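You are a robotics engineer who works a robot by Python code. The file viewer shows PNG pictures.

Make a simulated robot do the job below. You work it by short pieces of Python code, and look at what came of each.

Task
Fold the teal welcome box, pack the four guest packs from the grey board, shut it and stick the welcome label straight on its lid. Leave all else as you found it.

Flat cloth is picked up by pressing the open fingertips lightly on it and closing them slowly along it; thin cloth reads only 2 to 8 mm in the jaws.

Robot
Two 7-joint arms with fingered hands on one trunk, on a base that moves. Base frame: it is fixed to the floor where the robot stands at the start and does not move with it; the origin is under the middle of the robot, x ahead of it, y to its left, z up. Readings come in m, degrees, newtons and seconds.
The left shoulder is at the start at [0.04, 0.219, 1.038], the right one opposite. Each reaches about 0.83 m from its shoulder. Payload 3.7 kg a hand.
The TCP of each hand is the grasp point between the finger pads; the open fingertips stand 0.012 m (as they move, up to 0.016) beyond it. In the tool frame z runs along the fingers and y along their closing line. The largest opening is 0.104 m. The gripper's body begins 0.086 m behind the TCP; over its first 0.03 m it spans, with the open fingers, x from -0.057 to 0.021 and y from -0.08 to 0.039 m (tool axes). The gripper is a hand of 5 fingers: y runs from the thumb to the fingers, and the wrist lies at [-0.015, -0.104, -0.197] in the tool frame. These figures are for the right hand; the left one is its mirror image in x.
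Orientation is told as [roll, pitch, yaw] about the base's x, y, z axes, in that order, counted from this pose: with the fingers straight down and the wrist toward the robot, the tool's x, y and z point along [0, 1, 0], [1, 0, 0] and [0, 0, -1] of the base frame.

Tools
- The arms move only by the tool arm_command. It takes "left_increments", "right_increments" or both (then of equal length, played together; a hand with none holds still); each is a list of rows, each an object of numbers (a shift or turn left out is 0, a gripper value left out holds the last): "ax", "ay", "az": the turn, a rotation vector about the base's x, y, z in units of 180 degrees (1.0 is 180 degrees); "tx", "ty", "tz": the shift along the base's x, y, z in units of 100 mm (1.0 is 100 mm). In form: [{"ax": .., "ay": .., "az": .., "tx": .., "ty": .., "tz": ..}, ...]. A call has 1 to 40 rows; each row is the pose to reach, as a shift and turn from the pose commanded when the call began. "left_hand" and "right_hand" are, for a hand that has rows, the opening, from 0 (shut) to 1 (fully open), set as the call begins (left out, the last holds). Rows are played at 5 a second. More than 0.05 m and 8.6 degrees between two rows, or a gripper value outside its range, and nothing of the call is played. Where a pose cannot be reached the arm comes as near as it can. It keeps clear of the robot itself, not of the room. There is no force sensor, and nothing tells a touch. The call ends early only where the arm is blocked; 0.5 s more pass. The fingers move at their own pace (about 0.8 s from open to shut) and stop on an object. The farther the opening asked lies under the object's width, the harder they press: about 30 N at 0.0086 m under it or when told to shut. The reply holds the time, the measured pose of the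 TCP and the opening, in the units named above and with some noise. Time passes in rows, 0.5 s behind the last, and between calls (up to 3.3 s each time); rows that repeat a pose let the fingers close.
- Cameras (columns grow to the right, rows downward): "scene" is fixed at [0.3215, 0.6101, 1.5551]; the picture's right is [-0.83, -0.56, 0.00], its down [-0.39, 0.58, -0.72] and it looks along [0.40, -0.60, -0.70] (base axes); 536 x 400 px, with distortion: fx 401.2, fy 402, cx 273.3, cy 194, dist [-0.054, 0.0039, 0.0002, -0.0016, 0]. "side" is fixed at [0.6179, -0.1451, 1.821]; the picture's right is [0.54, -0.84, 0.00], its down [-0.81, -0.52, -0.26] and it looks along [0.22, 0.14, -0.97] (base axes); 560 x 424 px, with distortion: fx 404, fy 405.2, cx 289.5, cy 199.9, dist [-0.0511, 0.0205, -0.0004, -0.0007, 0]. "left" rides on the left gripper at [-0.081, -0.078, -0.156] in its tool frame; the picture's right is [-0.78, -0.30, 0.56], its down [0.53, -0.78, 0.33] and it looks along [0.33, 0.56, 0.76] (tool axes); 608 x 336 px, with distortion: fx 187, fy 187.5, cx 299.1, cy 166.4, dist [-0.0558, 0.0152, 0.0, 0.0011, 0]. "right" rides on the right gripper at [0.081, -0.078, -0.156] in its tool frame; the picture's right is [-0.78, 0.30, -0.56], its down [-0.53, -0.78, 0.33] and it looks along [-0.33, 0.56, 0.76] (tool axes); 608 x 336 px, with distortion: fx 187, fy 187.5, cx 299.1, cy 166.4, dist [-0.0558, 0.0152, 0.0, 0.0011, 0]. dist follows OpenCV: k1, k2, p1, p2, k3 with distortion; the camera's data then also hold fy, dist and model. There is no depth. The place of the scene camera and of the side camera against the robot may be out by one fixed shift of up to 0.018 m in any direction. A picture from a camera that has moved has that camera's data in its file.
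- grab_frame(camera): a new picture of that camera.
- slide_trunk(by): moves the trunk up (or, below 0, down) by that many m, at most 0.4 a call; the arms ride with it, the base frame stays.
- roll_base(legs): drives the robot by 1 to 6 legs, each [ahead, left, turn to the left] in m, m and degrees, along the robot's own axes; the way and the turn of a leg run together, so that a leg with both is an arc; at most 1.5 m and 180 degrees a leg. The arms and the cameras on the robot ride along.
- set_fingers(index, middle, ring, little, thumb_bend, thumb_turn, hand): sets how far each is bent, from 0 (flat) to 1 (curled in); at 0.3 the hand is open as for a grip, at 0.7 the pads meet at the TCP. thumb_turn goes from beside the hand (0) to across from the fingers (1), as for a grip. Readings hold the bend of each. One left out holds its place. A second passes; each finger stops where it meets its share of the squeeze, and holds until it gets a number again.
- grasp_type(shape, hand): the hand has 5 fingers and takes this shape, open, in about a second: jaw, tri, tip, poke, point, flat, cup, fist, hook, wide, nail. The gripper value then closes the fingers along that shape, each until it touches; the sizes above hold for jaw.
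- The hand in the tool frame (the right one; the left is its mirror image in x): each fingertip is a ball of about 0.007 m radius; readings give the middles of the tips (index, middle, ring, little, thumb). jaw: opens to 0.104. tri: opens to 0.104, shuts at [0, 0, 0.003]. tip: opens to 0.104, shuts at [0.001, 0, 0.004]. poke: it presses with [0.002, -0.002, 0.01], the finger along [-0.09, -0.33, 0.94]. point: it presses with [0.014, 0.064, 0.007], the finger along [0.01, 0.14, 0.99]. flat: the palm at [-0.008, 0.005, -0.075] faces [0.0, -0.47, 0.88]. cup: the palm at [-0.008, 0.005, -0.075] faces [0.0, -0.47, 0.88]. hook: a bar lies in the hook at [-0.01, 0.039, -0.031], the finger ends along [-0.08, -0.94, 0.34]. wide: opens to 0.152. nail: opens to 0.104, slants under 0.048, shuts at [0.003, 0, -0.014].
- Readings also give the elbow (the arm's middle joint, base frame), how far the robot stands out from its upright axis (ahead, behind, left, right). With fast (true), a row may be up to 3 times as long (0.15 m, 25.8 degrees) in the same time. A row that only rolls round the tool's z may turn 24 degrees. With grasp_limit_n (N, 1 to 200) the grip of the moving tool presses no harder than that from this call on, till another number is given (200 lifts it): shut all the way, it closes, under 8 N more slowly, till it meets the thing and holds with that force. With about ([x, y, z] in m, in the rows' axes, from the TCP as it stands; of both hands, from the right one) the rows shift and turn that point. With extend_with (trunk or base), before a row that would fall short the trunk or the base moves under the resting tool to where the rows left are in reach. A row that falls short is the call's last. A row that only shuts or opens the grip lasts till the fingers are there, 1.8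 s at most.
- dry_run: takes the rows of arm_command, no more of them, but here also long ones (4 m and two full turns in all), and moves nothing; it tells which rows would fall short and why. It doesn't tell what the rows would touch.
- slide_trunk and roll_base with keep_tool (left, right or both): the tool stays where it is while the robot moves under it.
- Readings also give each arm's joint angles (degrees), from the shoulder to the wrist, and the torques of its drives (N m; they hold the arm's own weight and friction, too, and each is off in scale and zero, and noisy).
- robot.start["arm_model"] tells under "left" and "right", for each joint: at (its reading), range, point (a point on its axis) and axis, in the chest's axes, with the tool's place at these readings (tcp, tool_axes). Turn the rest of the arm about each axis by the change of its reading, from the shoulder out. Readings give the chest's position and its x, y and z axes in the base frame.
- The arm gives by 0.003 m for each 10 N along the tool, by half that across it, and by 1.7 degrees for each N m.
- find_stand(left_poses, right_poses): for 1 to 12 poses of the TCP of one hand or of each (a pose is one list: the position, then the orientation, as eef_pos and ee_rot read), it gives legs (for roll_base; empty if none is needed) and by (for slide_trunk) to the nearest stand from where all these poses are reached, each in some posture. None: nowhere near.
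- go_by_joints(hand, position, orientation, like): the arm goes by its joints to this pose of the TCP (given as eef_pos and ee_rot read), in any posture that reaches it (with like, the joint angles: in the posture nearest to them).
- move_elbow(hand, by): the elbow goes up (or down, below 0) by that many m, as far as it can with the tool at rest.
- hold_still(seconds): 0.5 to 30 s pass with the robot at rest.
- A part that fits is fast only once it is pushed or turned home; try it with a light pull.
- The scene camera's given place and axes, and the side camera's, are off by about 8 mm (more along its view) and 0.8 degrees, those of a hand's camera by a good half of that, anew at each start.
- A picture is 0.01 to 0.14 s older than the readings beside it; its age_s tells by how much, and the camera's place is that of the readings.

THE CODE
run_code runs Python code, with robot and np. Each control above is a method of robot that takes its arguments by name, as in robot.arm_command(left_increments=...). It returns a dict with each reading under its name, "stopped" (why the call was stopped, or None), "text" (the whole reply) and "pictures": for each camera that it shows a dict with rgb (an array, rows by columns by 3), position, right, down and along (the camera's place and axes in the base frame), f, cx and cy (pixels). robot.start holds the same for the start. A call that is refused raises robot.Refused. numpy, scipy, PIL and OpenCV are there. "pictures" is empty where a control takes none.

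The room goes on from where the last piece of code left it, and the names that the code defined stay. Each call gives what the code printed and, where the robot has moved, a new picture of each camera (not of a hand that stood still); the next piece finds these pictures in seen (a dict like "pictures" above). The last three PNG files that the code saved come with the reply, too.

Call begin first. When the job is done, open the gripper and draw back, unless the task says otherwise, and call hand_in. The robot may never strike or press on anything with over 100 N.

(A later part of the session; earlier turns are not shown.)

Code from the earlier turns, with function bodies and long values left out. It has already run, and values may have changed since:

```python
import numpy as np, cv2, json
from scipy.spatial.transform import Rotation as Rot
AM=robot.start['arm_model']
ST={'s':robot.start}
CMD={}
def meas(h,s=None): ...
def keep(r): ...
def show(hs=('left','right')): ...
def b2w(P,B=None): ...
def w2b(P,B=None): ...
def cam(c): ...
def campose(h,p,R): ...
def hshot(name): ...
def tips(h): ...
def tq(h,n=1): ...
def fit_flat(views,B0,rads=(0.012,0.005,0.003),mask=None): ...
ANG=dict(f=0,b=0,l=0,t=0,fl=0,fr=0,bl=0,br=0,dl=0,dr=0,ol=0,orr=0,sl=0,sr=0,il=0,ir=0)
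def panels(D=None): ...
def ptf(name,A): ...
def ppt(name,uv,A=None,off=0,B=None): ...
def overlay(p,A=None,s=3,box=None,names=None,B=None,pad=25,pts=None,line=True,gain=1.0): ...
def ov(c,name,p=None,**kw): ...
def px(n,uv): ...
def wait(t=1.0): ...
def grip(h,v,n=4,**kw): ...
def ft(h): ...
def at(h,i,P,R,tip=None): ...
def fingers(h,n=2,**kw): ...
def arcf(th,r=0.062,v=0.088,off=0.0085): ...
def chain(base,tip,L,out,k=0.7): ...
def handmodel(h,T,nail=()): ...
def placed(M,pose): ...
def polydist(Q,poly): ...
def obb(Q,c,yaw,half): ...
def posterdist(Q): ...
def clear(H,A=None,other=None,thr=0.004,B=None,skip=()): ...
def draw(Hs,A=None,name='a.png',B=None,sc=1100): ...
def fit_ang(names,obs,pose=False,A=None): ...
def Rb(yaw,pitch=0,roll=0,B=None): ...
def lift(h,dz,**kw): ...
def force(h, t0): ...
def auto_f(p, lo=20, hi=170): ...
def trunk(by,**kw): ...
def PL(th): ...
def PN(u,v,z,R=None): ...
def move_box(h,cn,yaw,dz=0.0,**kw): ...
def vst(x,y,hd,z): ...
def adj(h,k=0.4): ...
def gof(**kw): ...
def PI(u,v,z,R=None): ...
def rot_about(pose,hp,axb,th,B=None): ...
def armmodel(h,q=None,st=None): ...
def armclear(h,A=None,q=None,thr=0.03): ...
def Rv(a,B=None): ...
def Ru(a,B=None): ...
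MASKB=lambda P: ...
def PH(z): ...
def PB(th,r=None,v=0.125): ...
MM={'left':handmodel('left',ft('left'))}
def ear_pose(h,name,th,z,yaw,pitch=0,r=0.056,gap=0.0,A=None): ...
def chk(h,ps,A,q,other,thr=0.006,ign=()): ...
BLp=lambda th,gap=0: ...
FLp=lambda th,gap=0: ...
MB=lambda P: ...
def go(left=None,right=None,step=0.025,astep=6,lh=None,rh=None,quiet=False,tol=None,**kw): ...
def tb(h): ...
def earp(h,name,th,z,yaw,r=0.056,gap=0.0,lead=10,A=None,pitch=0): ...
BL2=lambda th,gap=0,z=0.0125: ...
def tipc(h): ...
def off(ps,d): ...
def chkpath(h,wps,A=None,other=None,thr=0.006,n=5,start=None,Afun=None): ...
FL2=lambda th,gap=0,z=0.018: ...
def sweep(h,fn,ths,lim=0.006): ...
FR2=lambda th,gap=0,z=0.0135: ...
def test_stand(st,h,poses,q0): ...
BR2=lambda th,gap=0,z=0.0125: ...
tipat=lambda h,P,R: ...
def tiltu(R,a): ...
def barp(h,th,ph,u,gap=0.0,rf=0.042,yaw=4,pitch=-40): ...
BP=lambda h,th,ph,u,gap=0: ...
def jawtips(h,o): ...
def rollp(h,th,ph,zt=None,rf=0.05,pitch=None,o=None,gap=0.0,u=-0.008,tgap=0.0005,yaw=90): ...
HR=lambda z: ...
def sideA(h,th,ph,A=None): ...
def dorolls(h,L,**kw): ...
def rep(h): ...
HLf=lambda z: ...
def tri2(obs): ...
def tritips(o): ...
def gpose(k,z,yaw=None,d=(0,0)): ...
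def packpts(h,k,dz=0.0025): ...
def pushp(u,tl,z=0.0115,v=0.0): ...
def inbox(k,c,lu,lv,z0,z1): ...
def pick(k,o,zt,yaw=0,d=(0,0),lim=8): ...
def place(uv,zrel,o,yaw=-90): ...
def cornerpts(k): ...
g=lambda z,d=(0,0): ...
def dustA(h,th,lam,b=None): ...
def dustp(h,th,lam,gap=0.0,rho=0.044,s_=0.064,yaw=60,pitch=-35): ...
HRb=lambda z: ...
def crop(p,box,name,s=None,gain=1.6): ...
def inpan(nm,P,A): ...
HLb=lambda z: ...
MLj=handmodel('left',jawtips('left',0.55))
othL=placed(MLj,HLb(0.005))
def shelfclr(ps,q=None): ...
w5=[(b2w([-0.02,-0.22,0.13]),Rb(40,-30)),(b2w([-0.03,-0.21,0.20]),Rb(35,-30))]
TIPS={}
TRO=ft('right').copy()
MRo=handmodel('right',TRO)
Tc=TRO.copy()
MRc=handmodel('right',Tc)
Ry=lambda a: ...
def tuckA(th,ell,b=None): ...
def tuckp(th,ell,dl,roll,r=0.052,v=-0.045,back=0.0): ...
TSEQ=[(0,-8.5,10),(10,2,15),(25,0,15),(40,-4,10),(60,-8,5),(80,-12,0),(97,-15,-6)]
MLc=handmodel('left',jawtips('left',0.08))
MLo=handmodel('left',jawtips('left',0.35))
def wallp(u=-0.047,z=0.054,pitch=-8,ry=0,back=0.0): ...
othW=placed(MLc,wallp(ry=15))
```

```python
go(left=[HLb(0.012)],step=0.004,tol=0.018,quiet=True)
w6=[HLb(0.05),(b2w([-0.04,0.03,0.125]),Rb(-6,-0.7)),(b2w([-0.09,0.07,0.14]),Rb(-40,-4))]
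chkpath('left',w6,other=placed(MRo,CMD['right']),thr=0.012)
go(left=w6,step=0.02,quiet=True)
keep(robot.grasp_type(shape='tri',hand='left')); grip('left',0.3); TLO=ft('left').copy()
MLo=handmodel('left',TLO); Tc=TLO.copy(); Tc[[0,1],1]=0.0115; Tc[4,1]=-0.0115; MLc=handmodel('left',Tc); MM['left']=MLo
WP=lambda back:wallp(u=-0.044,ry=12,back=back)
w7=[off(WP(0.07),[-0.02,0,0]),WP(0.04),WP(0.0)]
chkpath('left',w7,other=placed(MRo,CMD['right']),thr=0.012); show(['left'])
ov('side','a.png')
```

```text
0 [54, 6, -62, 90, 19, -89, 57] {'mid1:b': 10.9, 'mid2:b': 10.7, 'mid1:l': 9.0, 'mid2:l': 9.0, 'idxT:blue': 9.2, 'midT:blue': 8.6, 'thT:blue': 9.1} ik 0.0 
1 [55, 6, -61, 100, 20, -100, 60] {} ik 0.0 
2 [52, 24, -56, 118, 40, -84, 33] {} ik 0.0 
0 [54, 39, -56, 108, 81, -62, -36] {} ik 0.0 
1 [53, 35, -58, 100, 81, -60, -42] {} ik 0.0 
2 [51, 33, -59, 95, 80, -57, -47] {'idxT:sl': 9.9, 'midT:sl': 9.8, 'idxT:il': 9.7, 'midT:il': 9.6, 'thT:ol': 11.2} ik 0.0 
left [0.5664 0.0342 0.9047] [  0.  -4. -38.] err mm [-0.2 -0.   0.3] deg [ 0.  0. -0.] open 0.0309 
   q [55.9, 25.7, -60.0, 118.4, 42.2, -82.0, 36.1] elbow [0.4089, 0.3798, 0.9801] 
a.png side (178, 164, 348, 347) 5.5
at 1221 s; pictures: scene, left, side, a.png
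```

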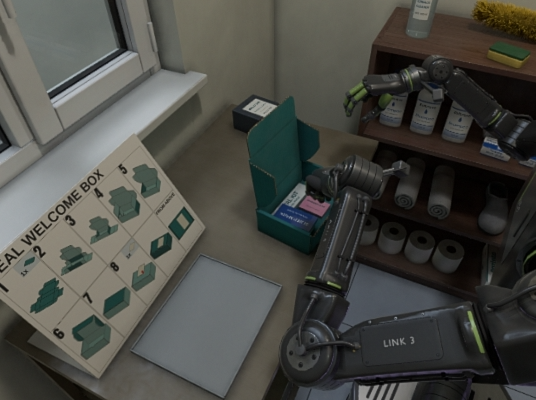

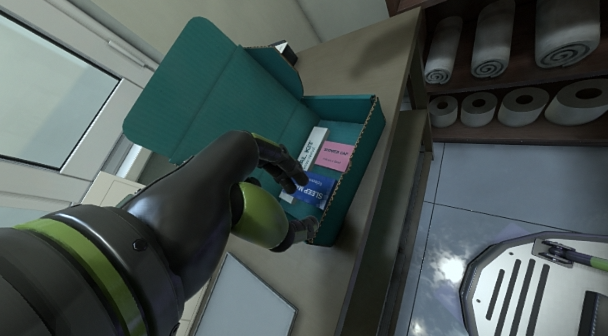

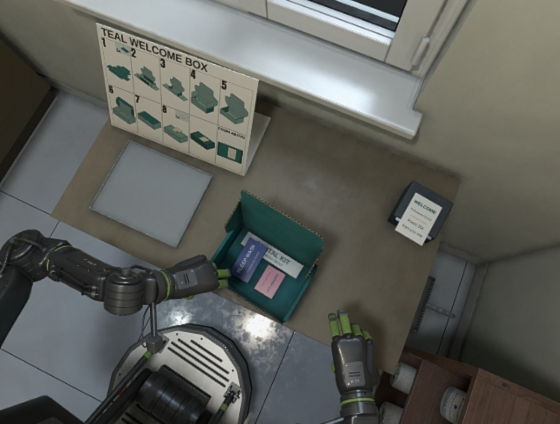

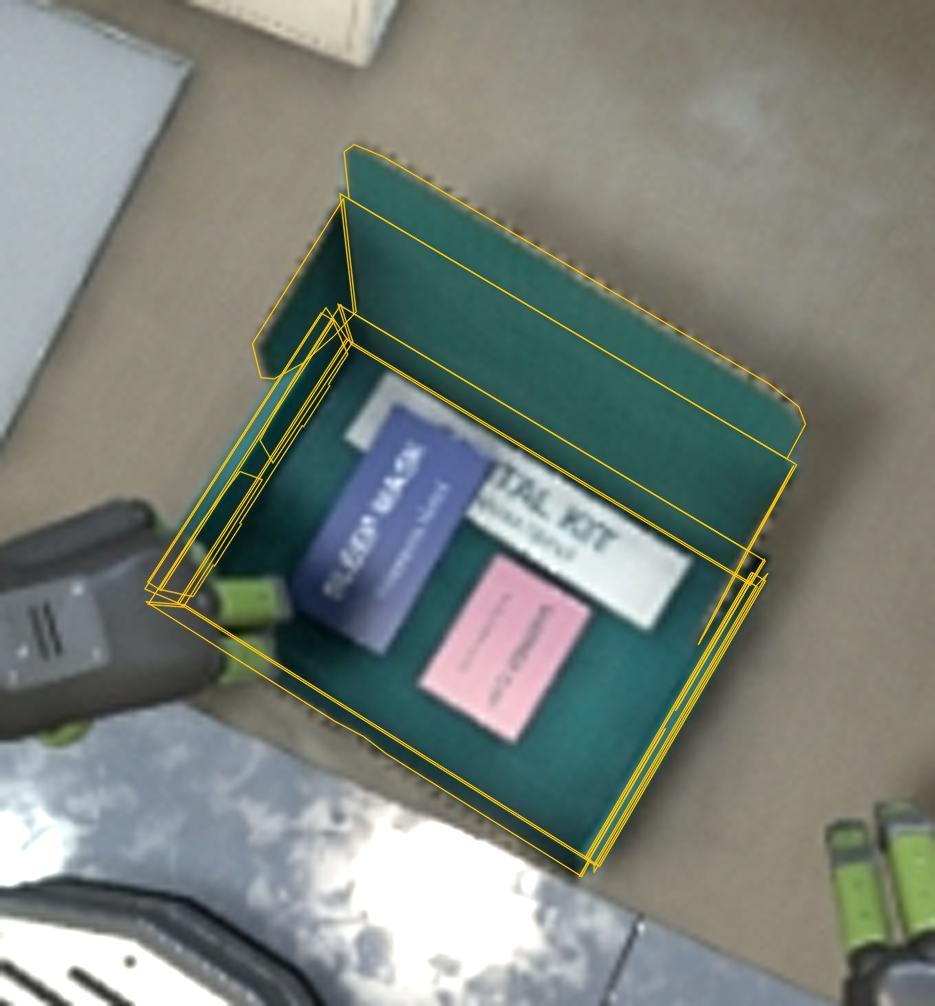

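```python
go(left=w7,step=0.015,quiet=True)
grip('left',0.0,n=6,grasp_limit_n=14); show(['left']); print(tb('left').round(4))
MM['left']=handmodel('left',ft('left')); othW=placed(MM['left'],CMD['left'])
MM['right']=MRo
TV=-0.04
w8=[(b2w([0.0,-0.14,0.30]),Rb(15,-15)),tuckp(0,-8.5,12,0,v=TV,back=0.06),tuckp(0,-8.5,12,0,v=TV,back=0.03),tuckp(0,-8.5,12,0,v=TV)]
chkpath('right',w8,other=othW,thr=0.02)
ov('side','a.png')
```

```text
left [0.6105 0.0763 0.822 ] [ 11.8  -8.2 -87.9] err mm [ 0.1 -0.4  0.2] deg [-0.2  0.2  0.1] open 0.005 
   q [51.6, 33.9, -60.7, 95.5, 81.1, -55.8, -46.8] elbow [0.3762, 0.4162, 0.975] 
[[-0.0517  0.1025  0.0534]
 [-0.0343  0.1031  0.0571]
 [-0.0339  0.1272  0.1241]
 [-0.0243  0.1283  0.1313]
 [-0.0439  0.1227  0.0534]]
0 [55, 38, -20, 114, 48, -95, 22] {} ik 0.0 0.096
1 [79, 13, -37, 76, 32, -100, 32] {} ik 0.0 0.212
2 [75, 14, -38, 78, 31, -98, 32] {} ik 0.0 0.208
3 [71, 14, -39, 79, 30, -96, 33] {'idxT:t': 15.1, 'midT:t': 14.5, 'thT:t': 18.0, 'rng1:t': 17.0, 'rng2:t': 16.6} ik 0.0 0.205
a.png side (178, 164, 348, 347) 5.5
at 1227 s; pictures: scene, left, side, a.png
```

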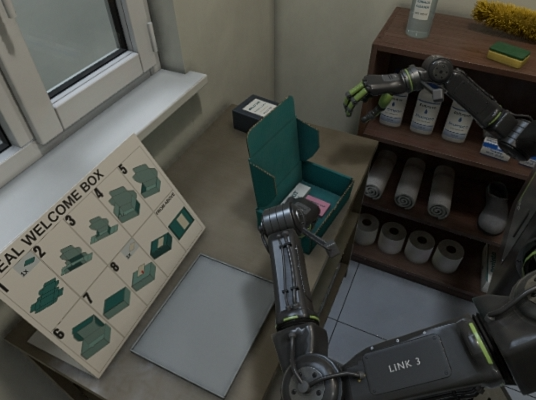

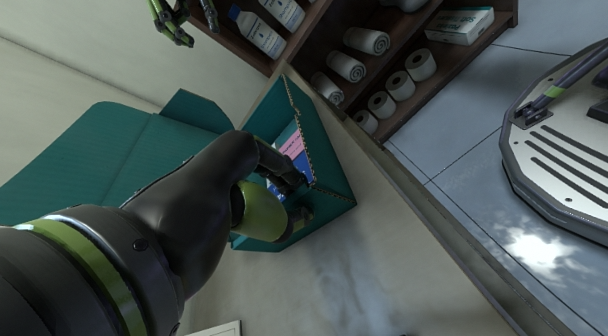

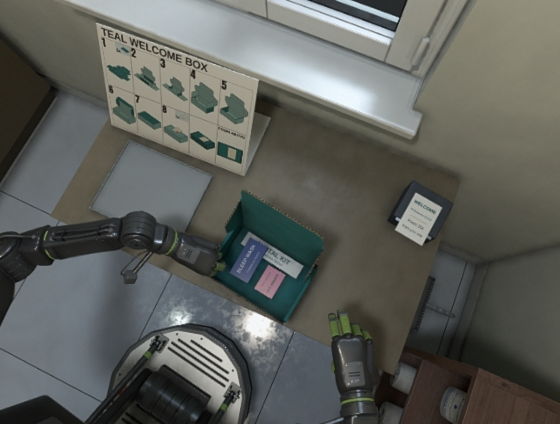

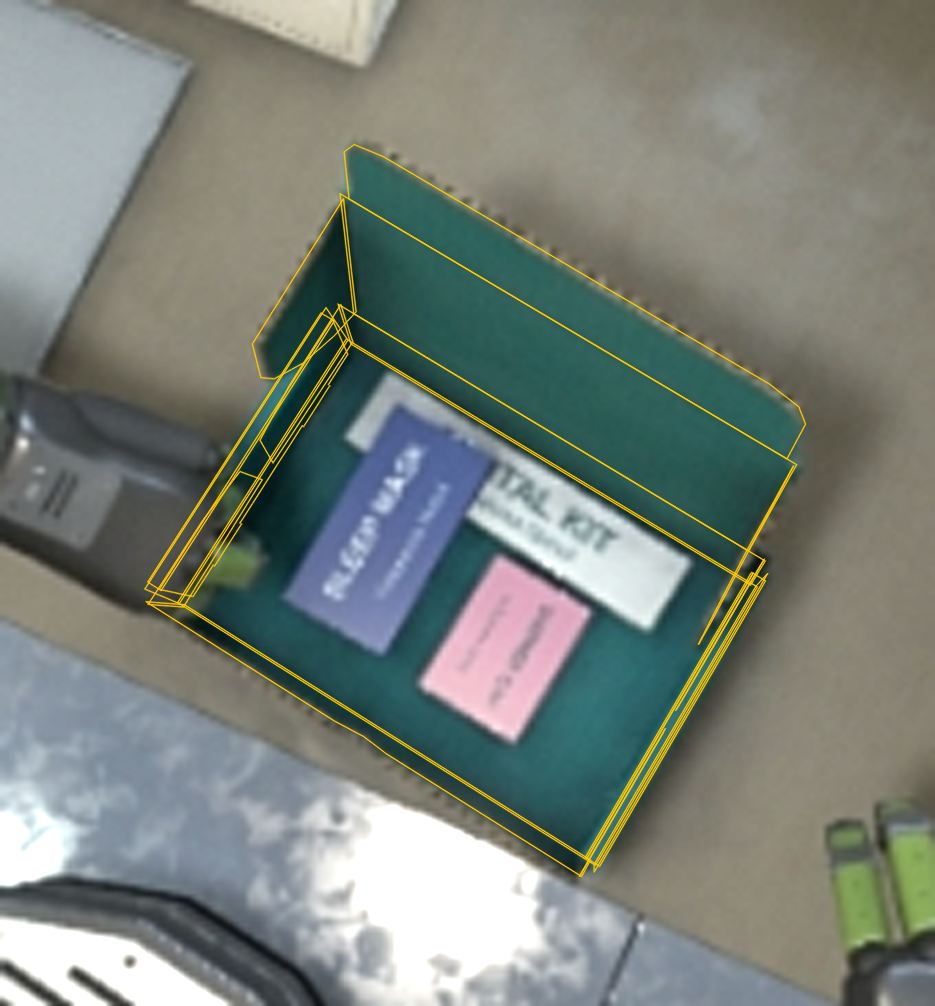

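```python
go(right=w8,step=0.02)
print(tb('right').round(4))
ov('right','a.png'); ov('scene','b.png')
```

```text
right [ 0.7674 -0.0687  1.0313] [-0.2 -3.5  2.1] err mm [ 0.2  0.1 -0.1] deg [-0.2 -0.   0.1] open 0.0363 
   q [72.0, 15.4, -40.4, 79.8, 31.1, -95.6, 34.2] elbow [0.476, -0.2505, 1.0562] gap 0.200
[[ 0.1324 -0.0315  0.2645]
 [ 0.1324 -0.0492  0.2642]
 [ 0.0969 -0.0643  0.3226]
 [ 0.0957 -0.0757  0.3288]
 [ 0.0809 -0.0399  0.2622]]
a.png right (0, 90, 369, 336) 3.3
b.png scene (221, 70, 378, 279) 4.8
at 1232 s; pictures: scene, right, side, a.png, b.png
```

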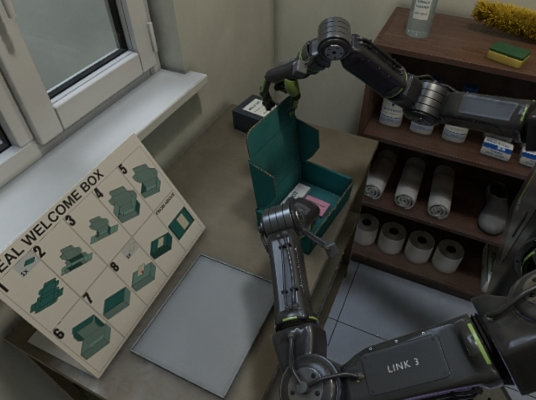

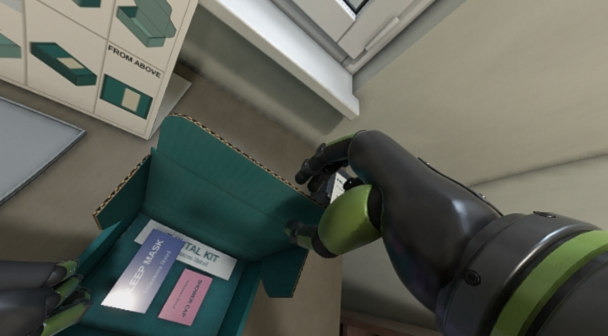

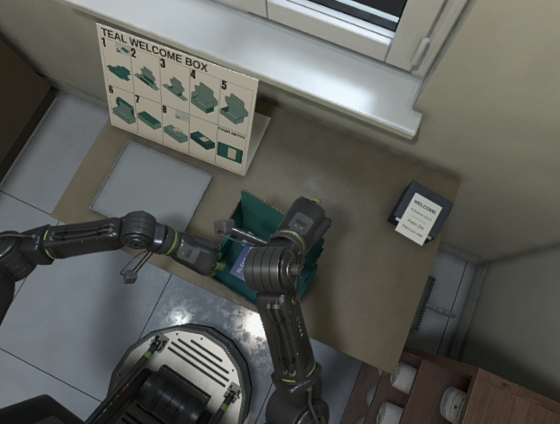

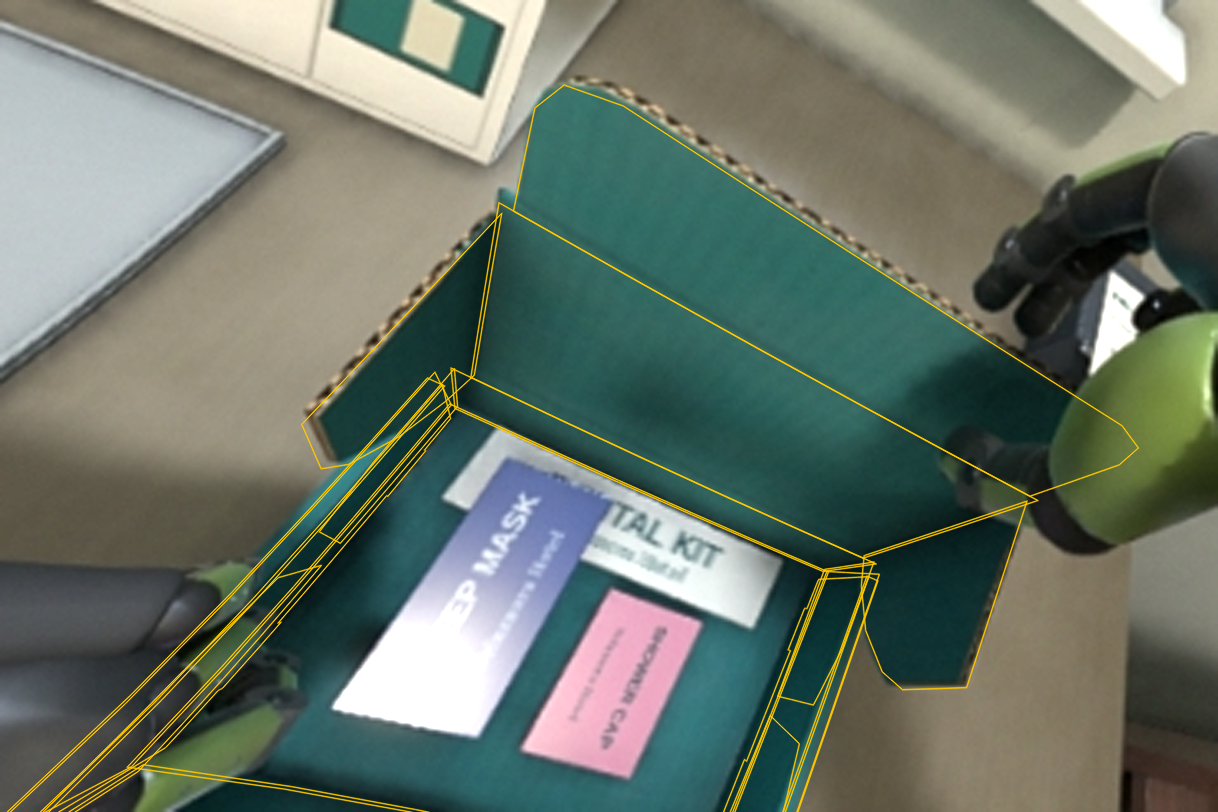

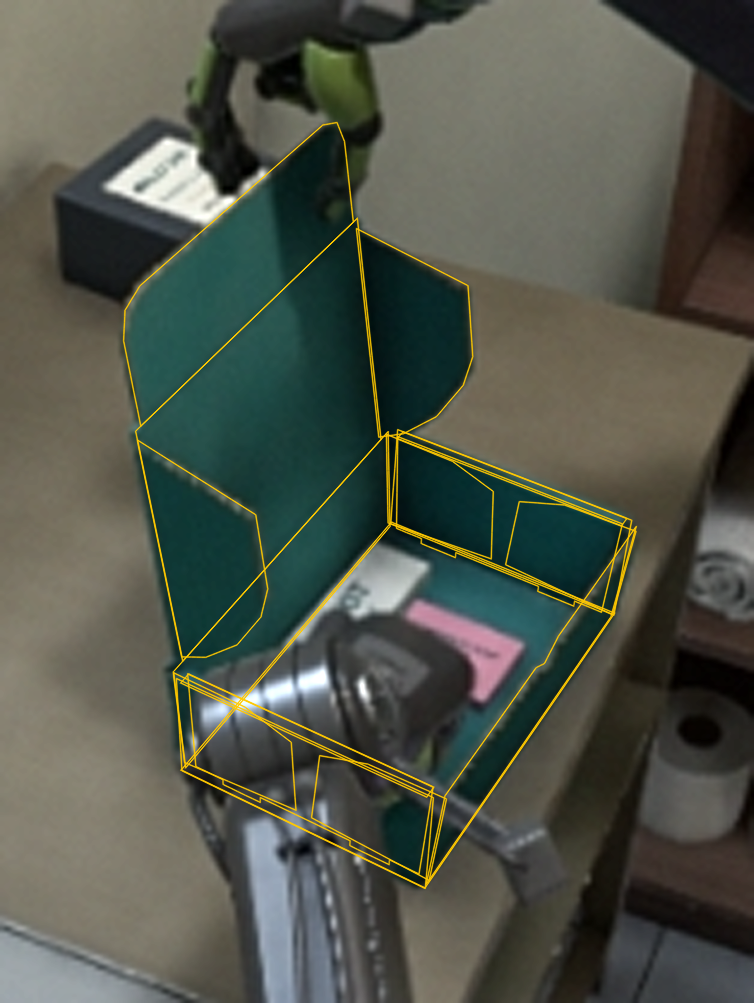

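```python
TR=0.050
go(right=tuckp(0,-8.5,12,0,v=TV,r=TR),step=0.004,quiet=True)
grip('right',0.0,n=6,grasp_limit_n=22); print(tb('right').round(4),ST['s']['right_opening'])
t0r=tq('right').copy()
for th,ell,dl in [(6,-5,15),(12,-1,16),(20,0,16),(28,-1,15)]:
    go(right=tuckp(th,ell,dl,0,v=TV,r=TR),step=0.005,astep=3,quiet=True,tol=0.012); print(th,force('right',t0r),(meas('right')[0]-CMD['right'][0]).round(4),ft('right')[[0,1,4]].round(4).tolist())
A=tuckA(28,-1)
ov('right','a.png',A=A); ov('scene','b.png',A=A)
```

```text
[[ 0.1108 -0.0378  0.2618]
 [ 0.1101 -0.0497  0.2615]
 [ 0.0974 -0.0654  0.3287]
 [ 0.0973 -0.0767  0.3343]
 [ 0.0977 -0.0417  0.2615]] 0.0001
6 [ 1.  -0.8 -3.3] [ 0.0002 -0.0009  0.0001] [[0.0104, 0.0051, 0.0047], [-0.0077, 0.0035, 0.0043], [0.0004, -0.0079, 0.0025]]
12 [ 3.1 -0.1 -3.2] [-0.001  -0.0007 -0.0008] [[0.0104, 0.0051, 0.0047], [-0.0077, 0.0035, 0.0043], [0.0004, -0.0079, 0.0025]]
20 [ 3.  -0.5 -2.9] [ 0.0015 -0.0008  0.0027] [[0.0104, 0.0051, 0.0047], [-0.0077, 0.0035, 0.0043], [0.0004, -0.0079, 0.0025]]
28 [ 0.4 -2.3 -4.9] [-0.0006  0.0006  0.0016] [[0.0104, 0.0051, 0.0047], [-0.0077, 0.0035, 0.0043], [0.0004, -0.0079, 0.0025]]
a.png right (0, 89, 370, 336) 3.2
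b.png scene (232, 78, 378, 279) 5.0
at 1241 s; pictures: scene, right, side, a.png, b.png
```

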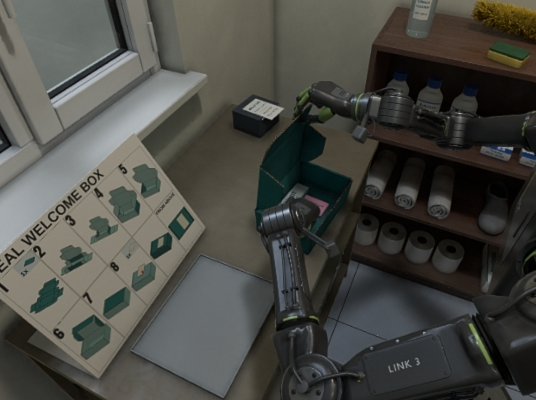

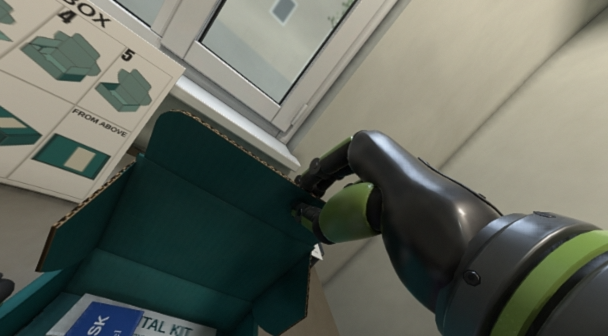

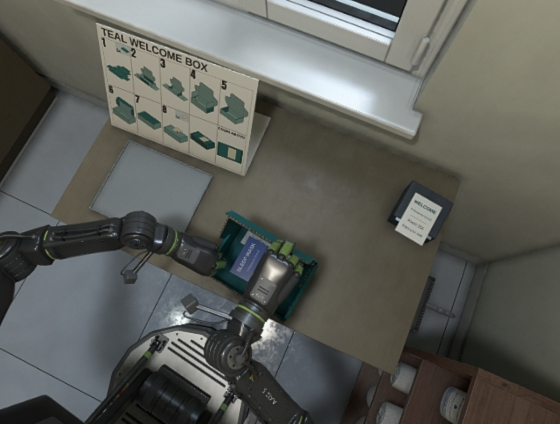

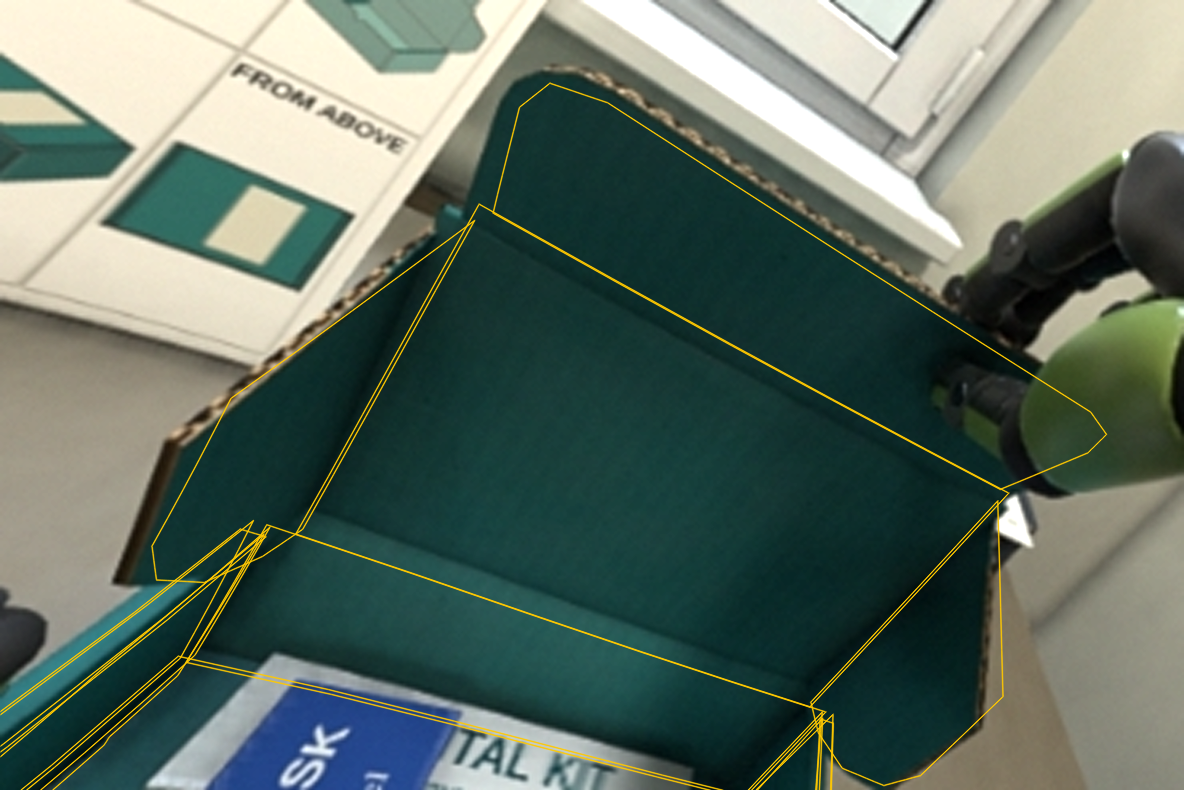

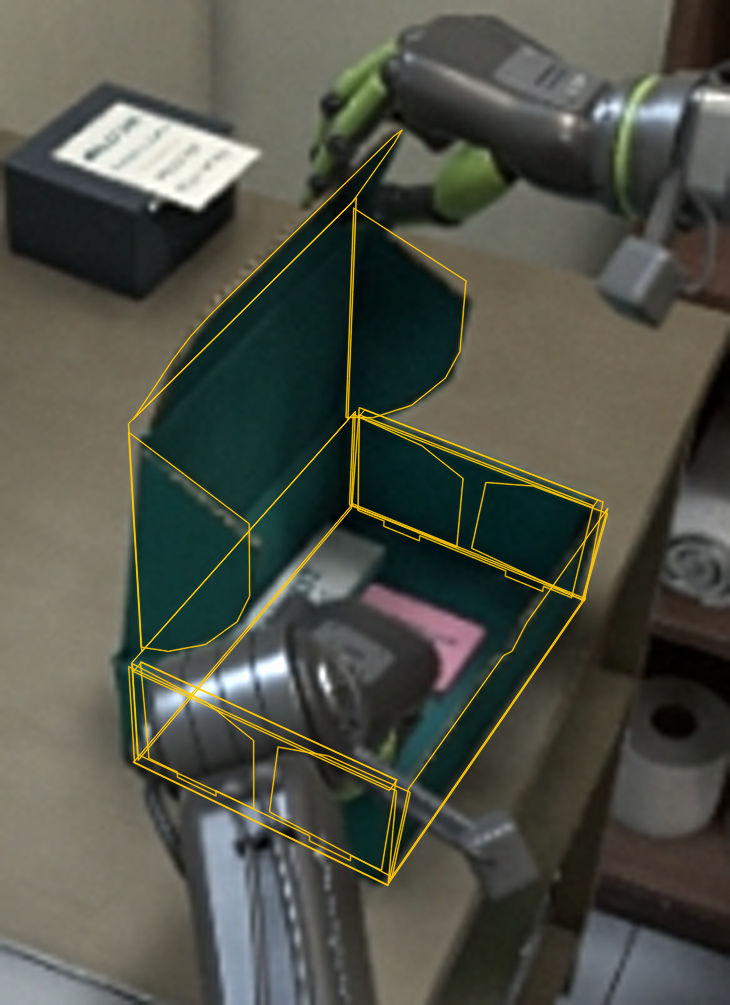

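```python
A=tuckA(20,2)
A,_=fit_ang(['b'],[(px('b',(119,659)),'b',(0.1447,0.1112)),(px('a',(325,512)),'b',(0.1447,0.1027))],A=A)
A,_=fit_ang(['l'],[(px('b',(142,432)),'l',(0.2878,0.1027)),(px('a',(447,210)),'l',(0.2878,0.1027))],A=A)
A,_=fit_ang(['t'],[(px('a',(700,125)),'t',[(0.3524,0.08),(0.3524,-0.08)]),(px('a',(880,245)),'t',[(0.3524,0.08),(0.3524,-0.08)]),(px('b',(215,297)),'t',[(0.3524,0.08),(0.3524,-0.08)])],A=A)
print(inpan('t',tb('right')[[0,1,4]],A).round(4))
ov('right','a.png',A=A); ov('scene','b.png',A=A); ov('left','c.png',A=A)
```

```text
{'b': 80.6}  res [-1.2 -0.9 -1.1 -0.4]
{'l': 16.7}  res [0.9 0.5 2.6 3.2]
{'t': 2.5}  res [-1.3 -1.   2.8]
[[ 0.3394 -0.029  -0.0012]
 [ 0.3388 -0.0471  0.0004]
 [ 0.3343 -0.039   0.011 ]]
a.png right (0, 84, 370, 336) 3.2
b.png scene (229, 76, 378, 279) 4.9
c.png left (0, 48, 379, 276) 3.2
at 1241 s; pictures: a.png, b.png, c.png
```

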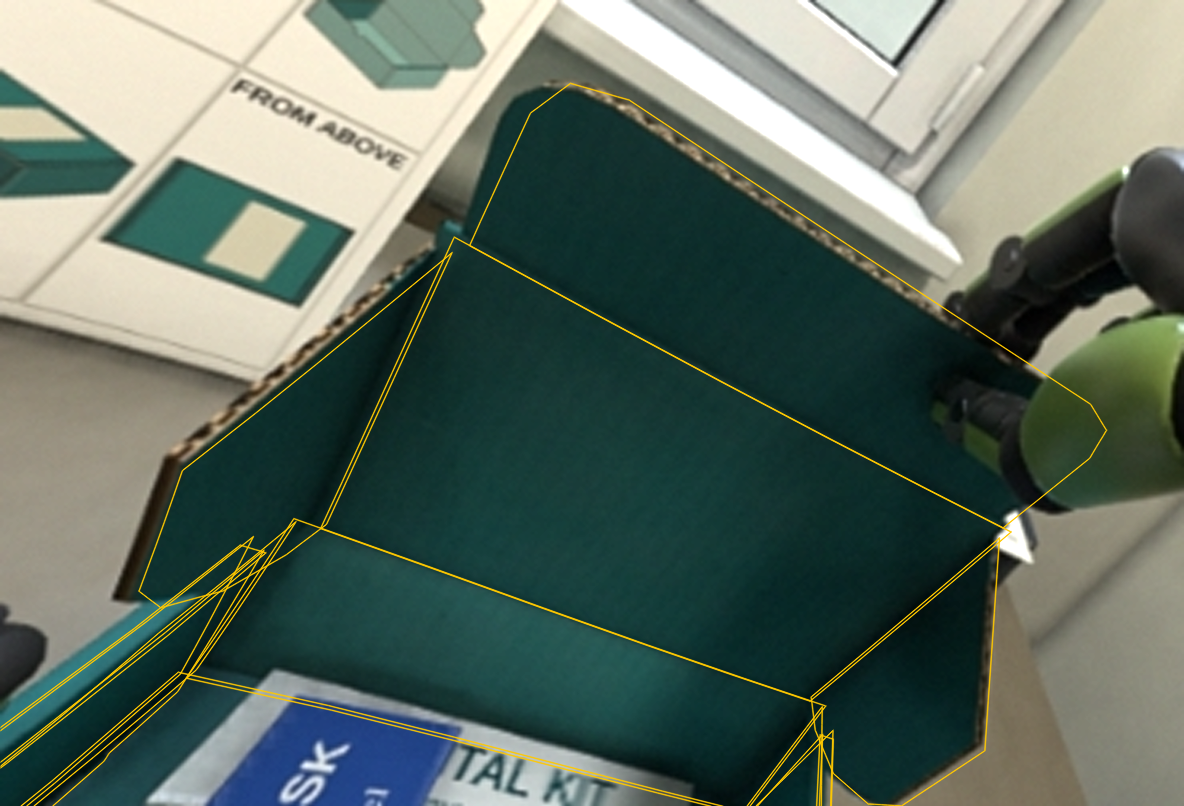

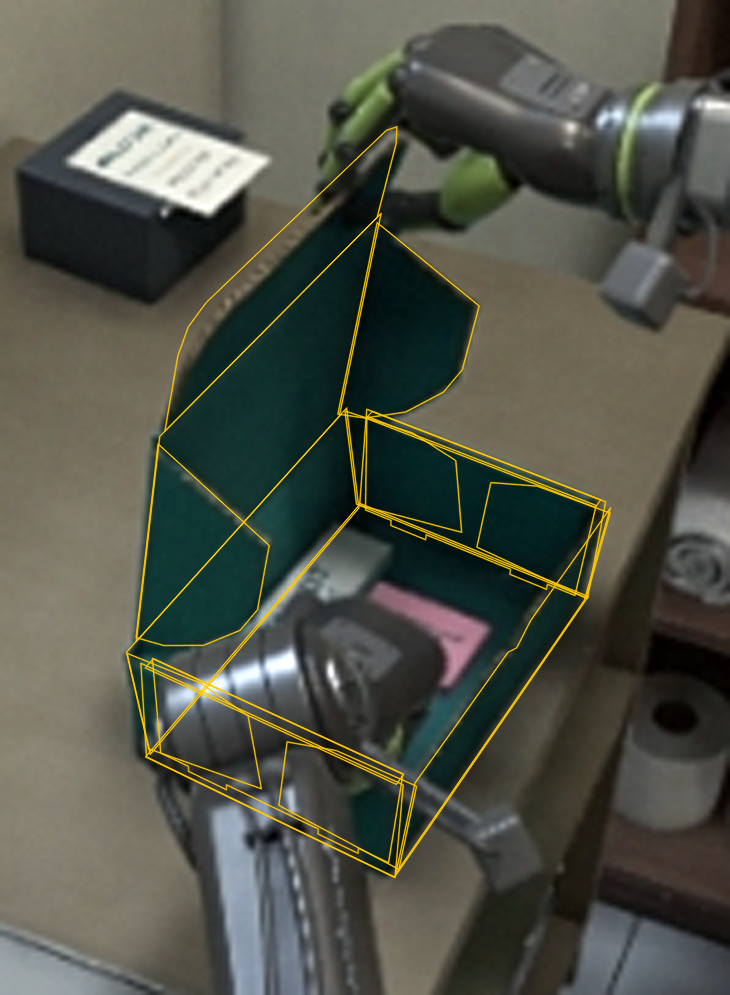

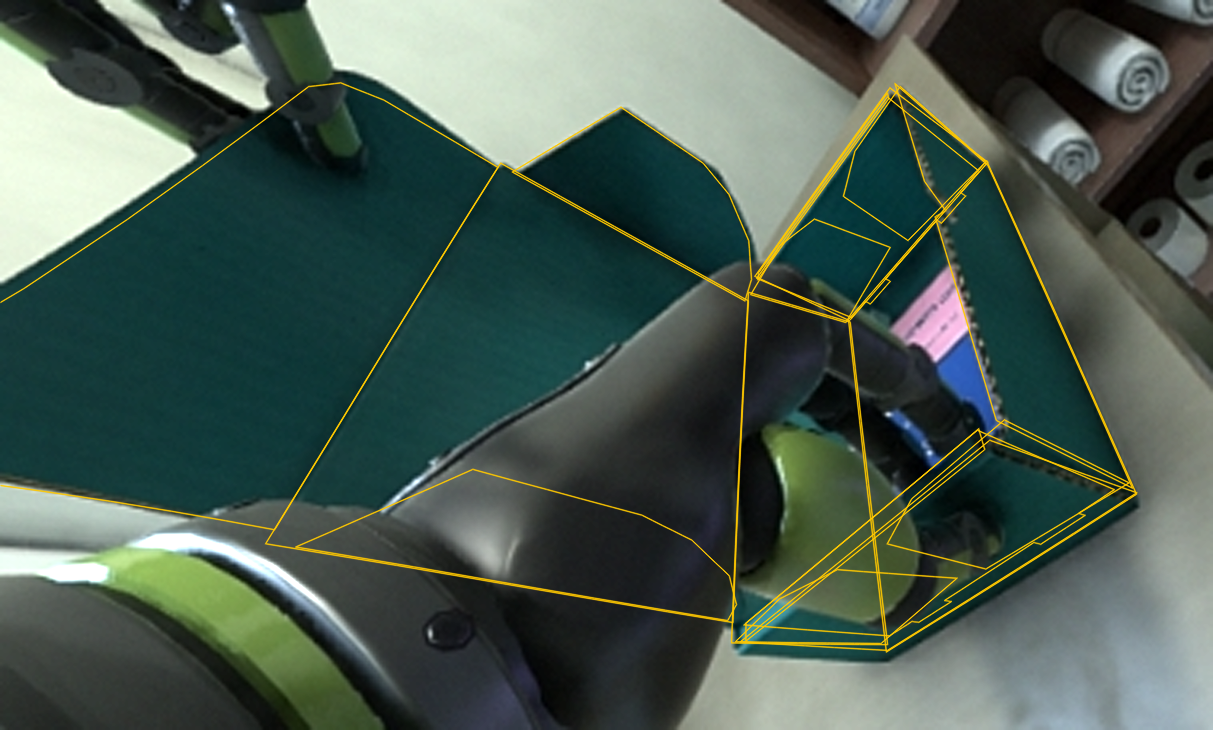

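```python
for th,ell,dl in [(36,-4,10),(45,-7,6),(55,-10,3)]:
    go(right=tuckp(th,ell,dl,0,v=TV,r=TR),step=0.003,astep=3,quiet=True,tol=0.012); print(th,force('right',t0r),(meas('right')[0]-CMD['right'][0]).round(4),ft('right')[[0,1,4]].round(4).tolist(),ST['s']['right_opening'])
A=tuckA(55,-10)
ov('right','a.png',A=A); ov('scene','b.png',A=A); ov('left','c.png',A=A)
```

```text
36 [ 2.4 -2.  -6.9] [-0.0002  0.0005  0.0034] [[0.0089, 0.0058, 0.0037], [-0.0077, 0.0035, 0.0043], [-0.0001, -0.0086, 0.002]] 0.0001
45 [  2.6  -0.3 -11.8] [-0.0009 -0.0003  0.0071] [[0.0113, 0.0053, 0.0035], [-0.0085, 0.0046, 0.0039], [0.0014, -0.0075, 0.0011]] 0.0001
55 [ -1.7  -2.4 -13. ] [-0.0006 -0.      0.0078] [[0.005, 0.0049, 0.0044], [-0.0085, 0.0046, 0.0039], [0.0007, -0.006, 0.0007]] 0.0001
a.png right (0, 99, 365, 336) 3.3
b.png scene (222, 82, 378, 279) 5.1
c.png left (0, 48, 380, 275) 3.2
at 1243 s; pictures: scene, right, side, a.png, b.png, c.png
```

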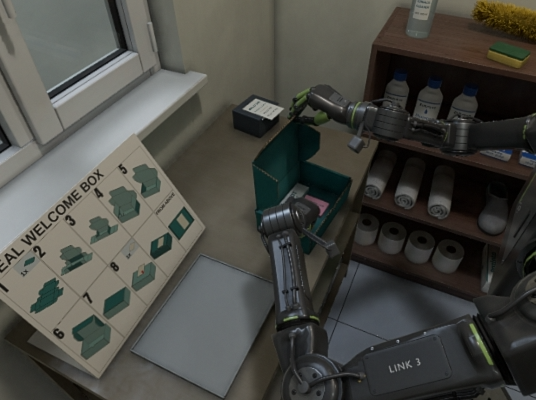

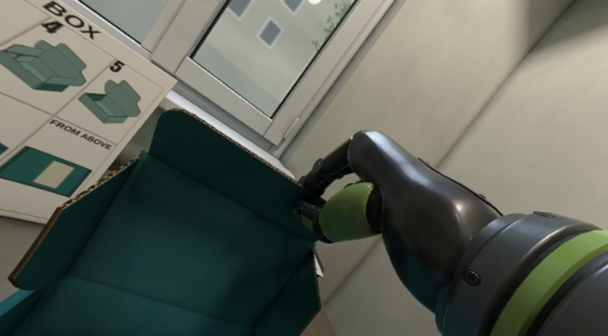

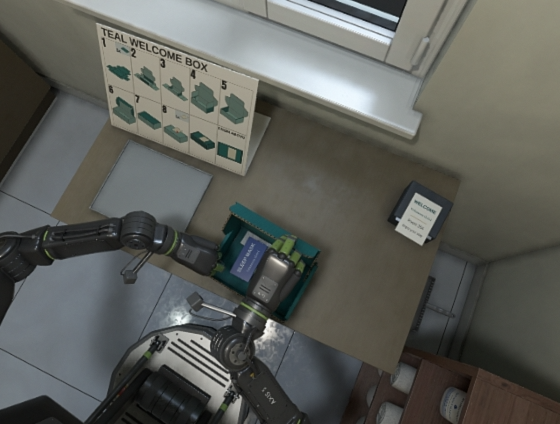

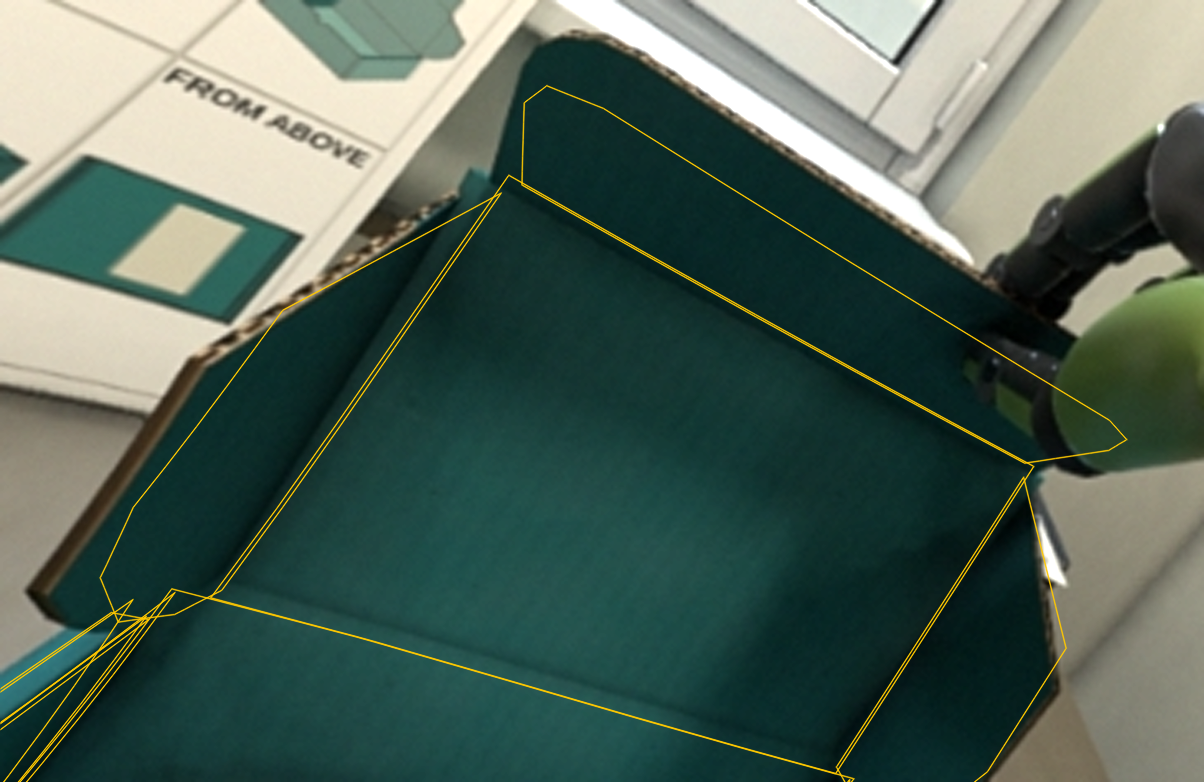

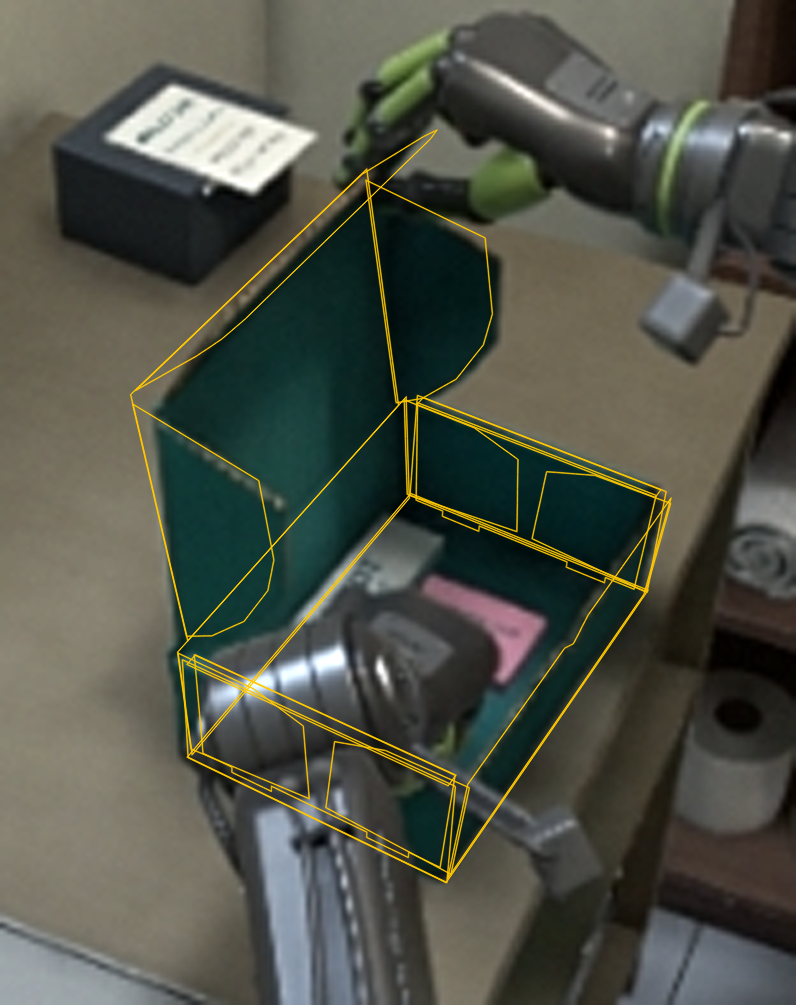

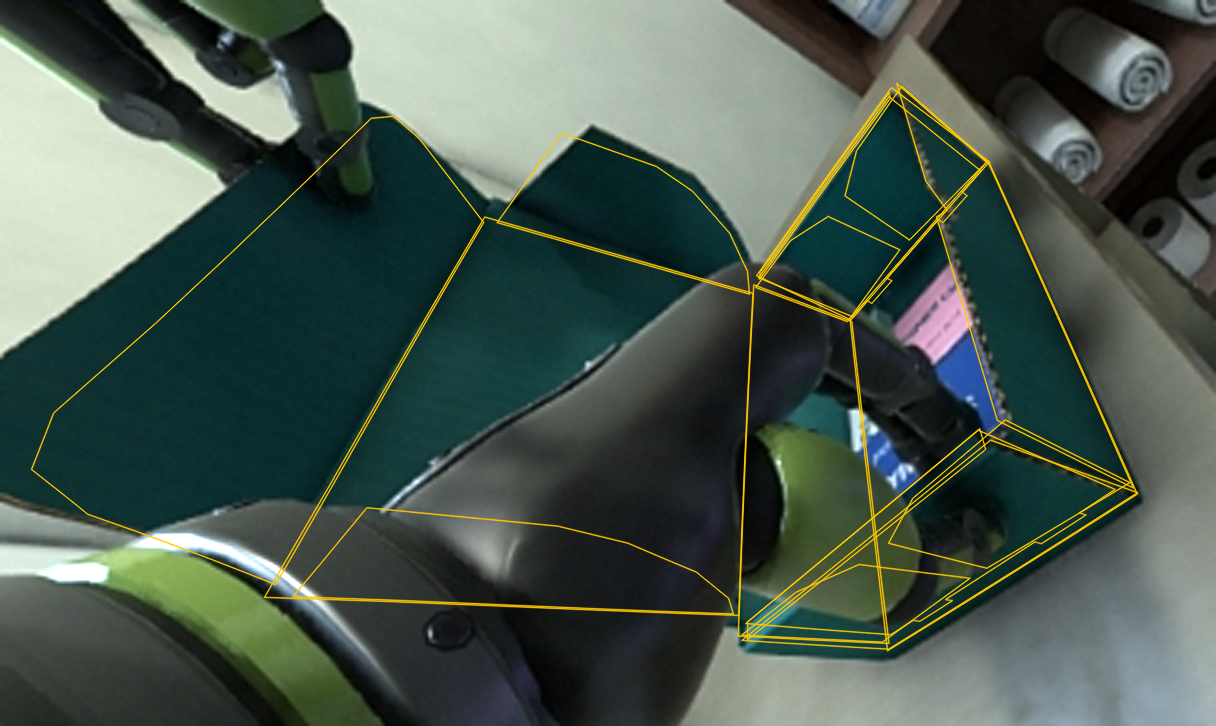

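```python
wait(1.0); print(force('right',t0r),(meas('right')[0]-CMD['right'][0]).round(4))
for th,ell,dl in [(62,-12,0),(70,-14,-2)]:
    go(right=tuckp(th,ell,dl,0,v=TV,r=TR),step=0.003,astep=2,quiet=True,tol=0.016); print(th,force('right',t0r),(meas('right')[0]-CMD['right'][0]).round(4),ft('right')[[0,1,4]].round(4).tolist(),ST['s']['right_opening'])
wait(0.5)
A=tuckA(60,-11,b=84)
ov('right','a.png',A=A); ov('scene','b.png',A=A); ov('left','c.png',A=A)
```

```text
[ -2.2  -2.1 -12.2] [-0.0007 -0.0002  0.0073]
62 [-3.4 -1.7 -9.8] [-0.0018  0.0003  0.0063] [[0.0057, 0.0036, 0.0043], [-0.009, 0.0043, 0.003], [0.0011, -0.0083, 0.0021]] 0.0001
70 [-7.1 -3.9 -8.7] [-0.     -0.0002  0.0043] [[0.0114, 0.0035, 0.0039], [-0.0087, 0.0027, 0.0032], [0.0011, -0.0083, 0.0021]] 0.0001
a.png right (0, 85, 373, 336) 3.2
b.png scene (220, 83, 378, 279) 5.1
c.png left (0, 48, 379, 275) 3.2
at 1247 s; pictures: scene, right, side, a.png, b.png, c.png
```

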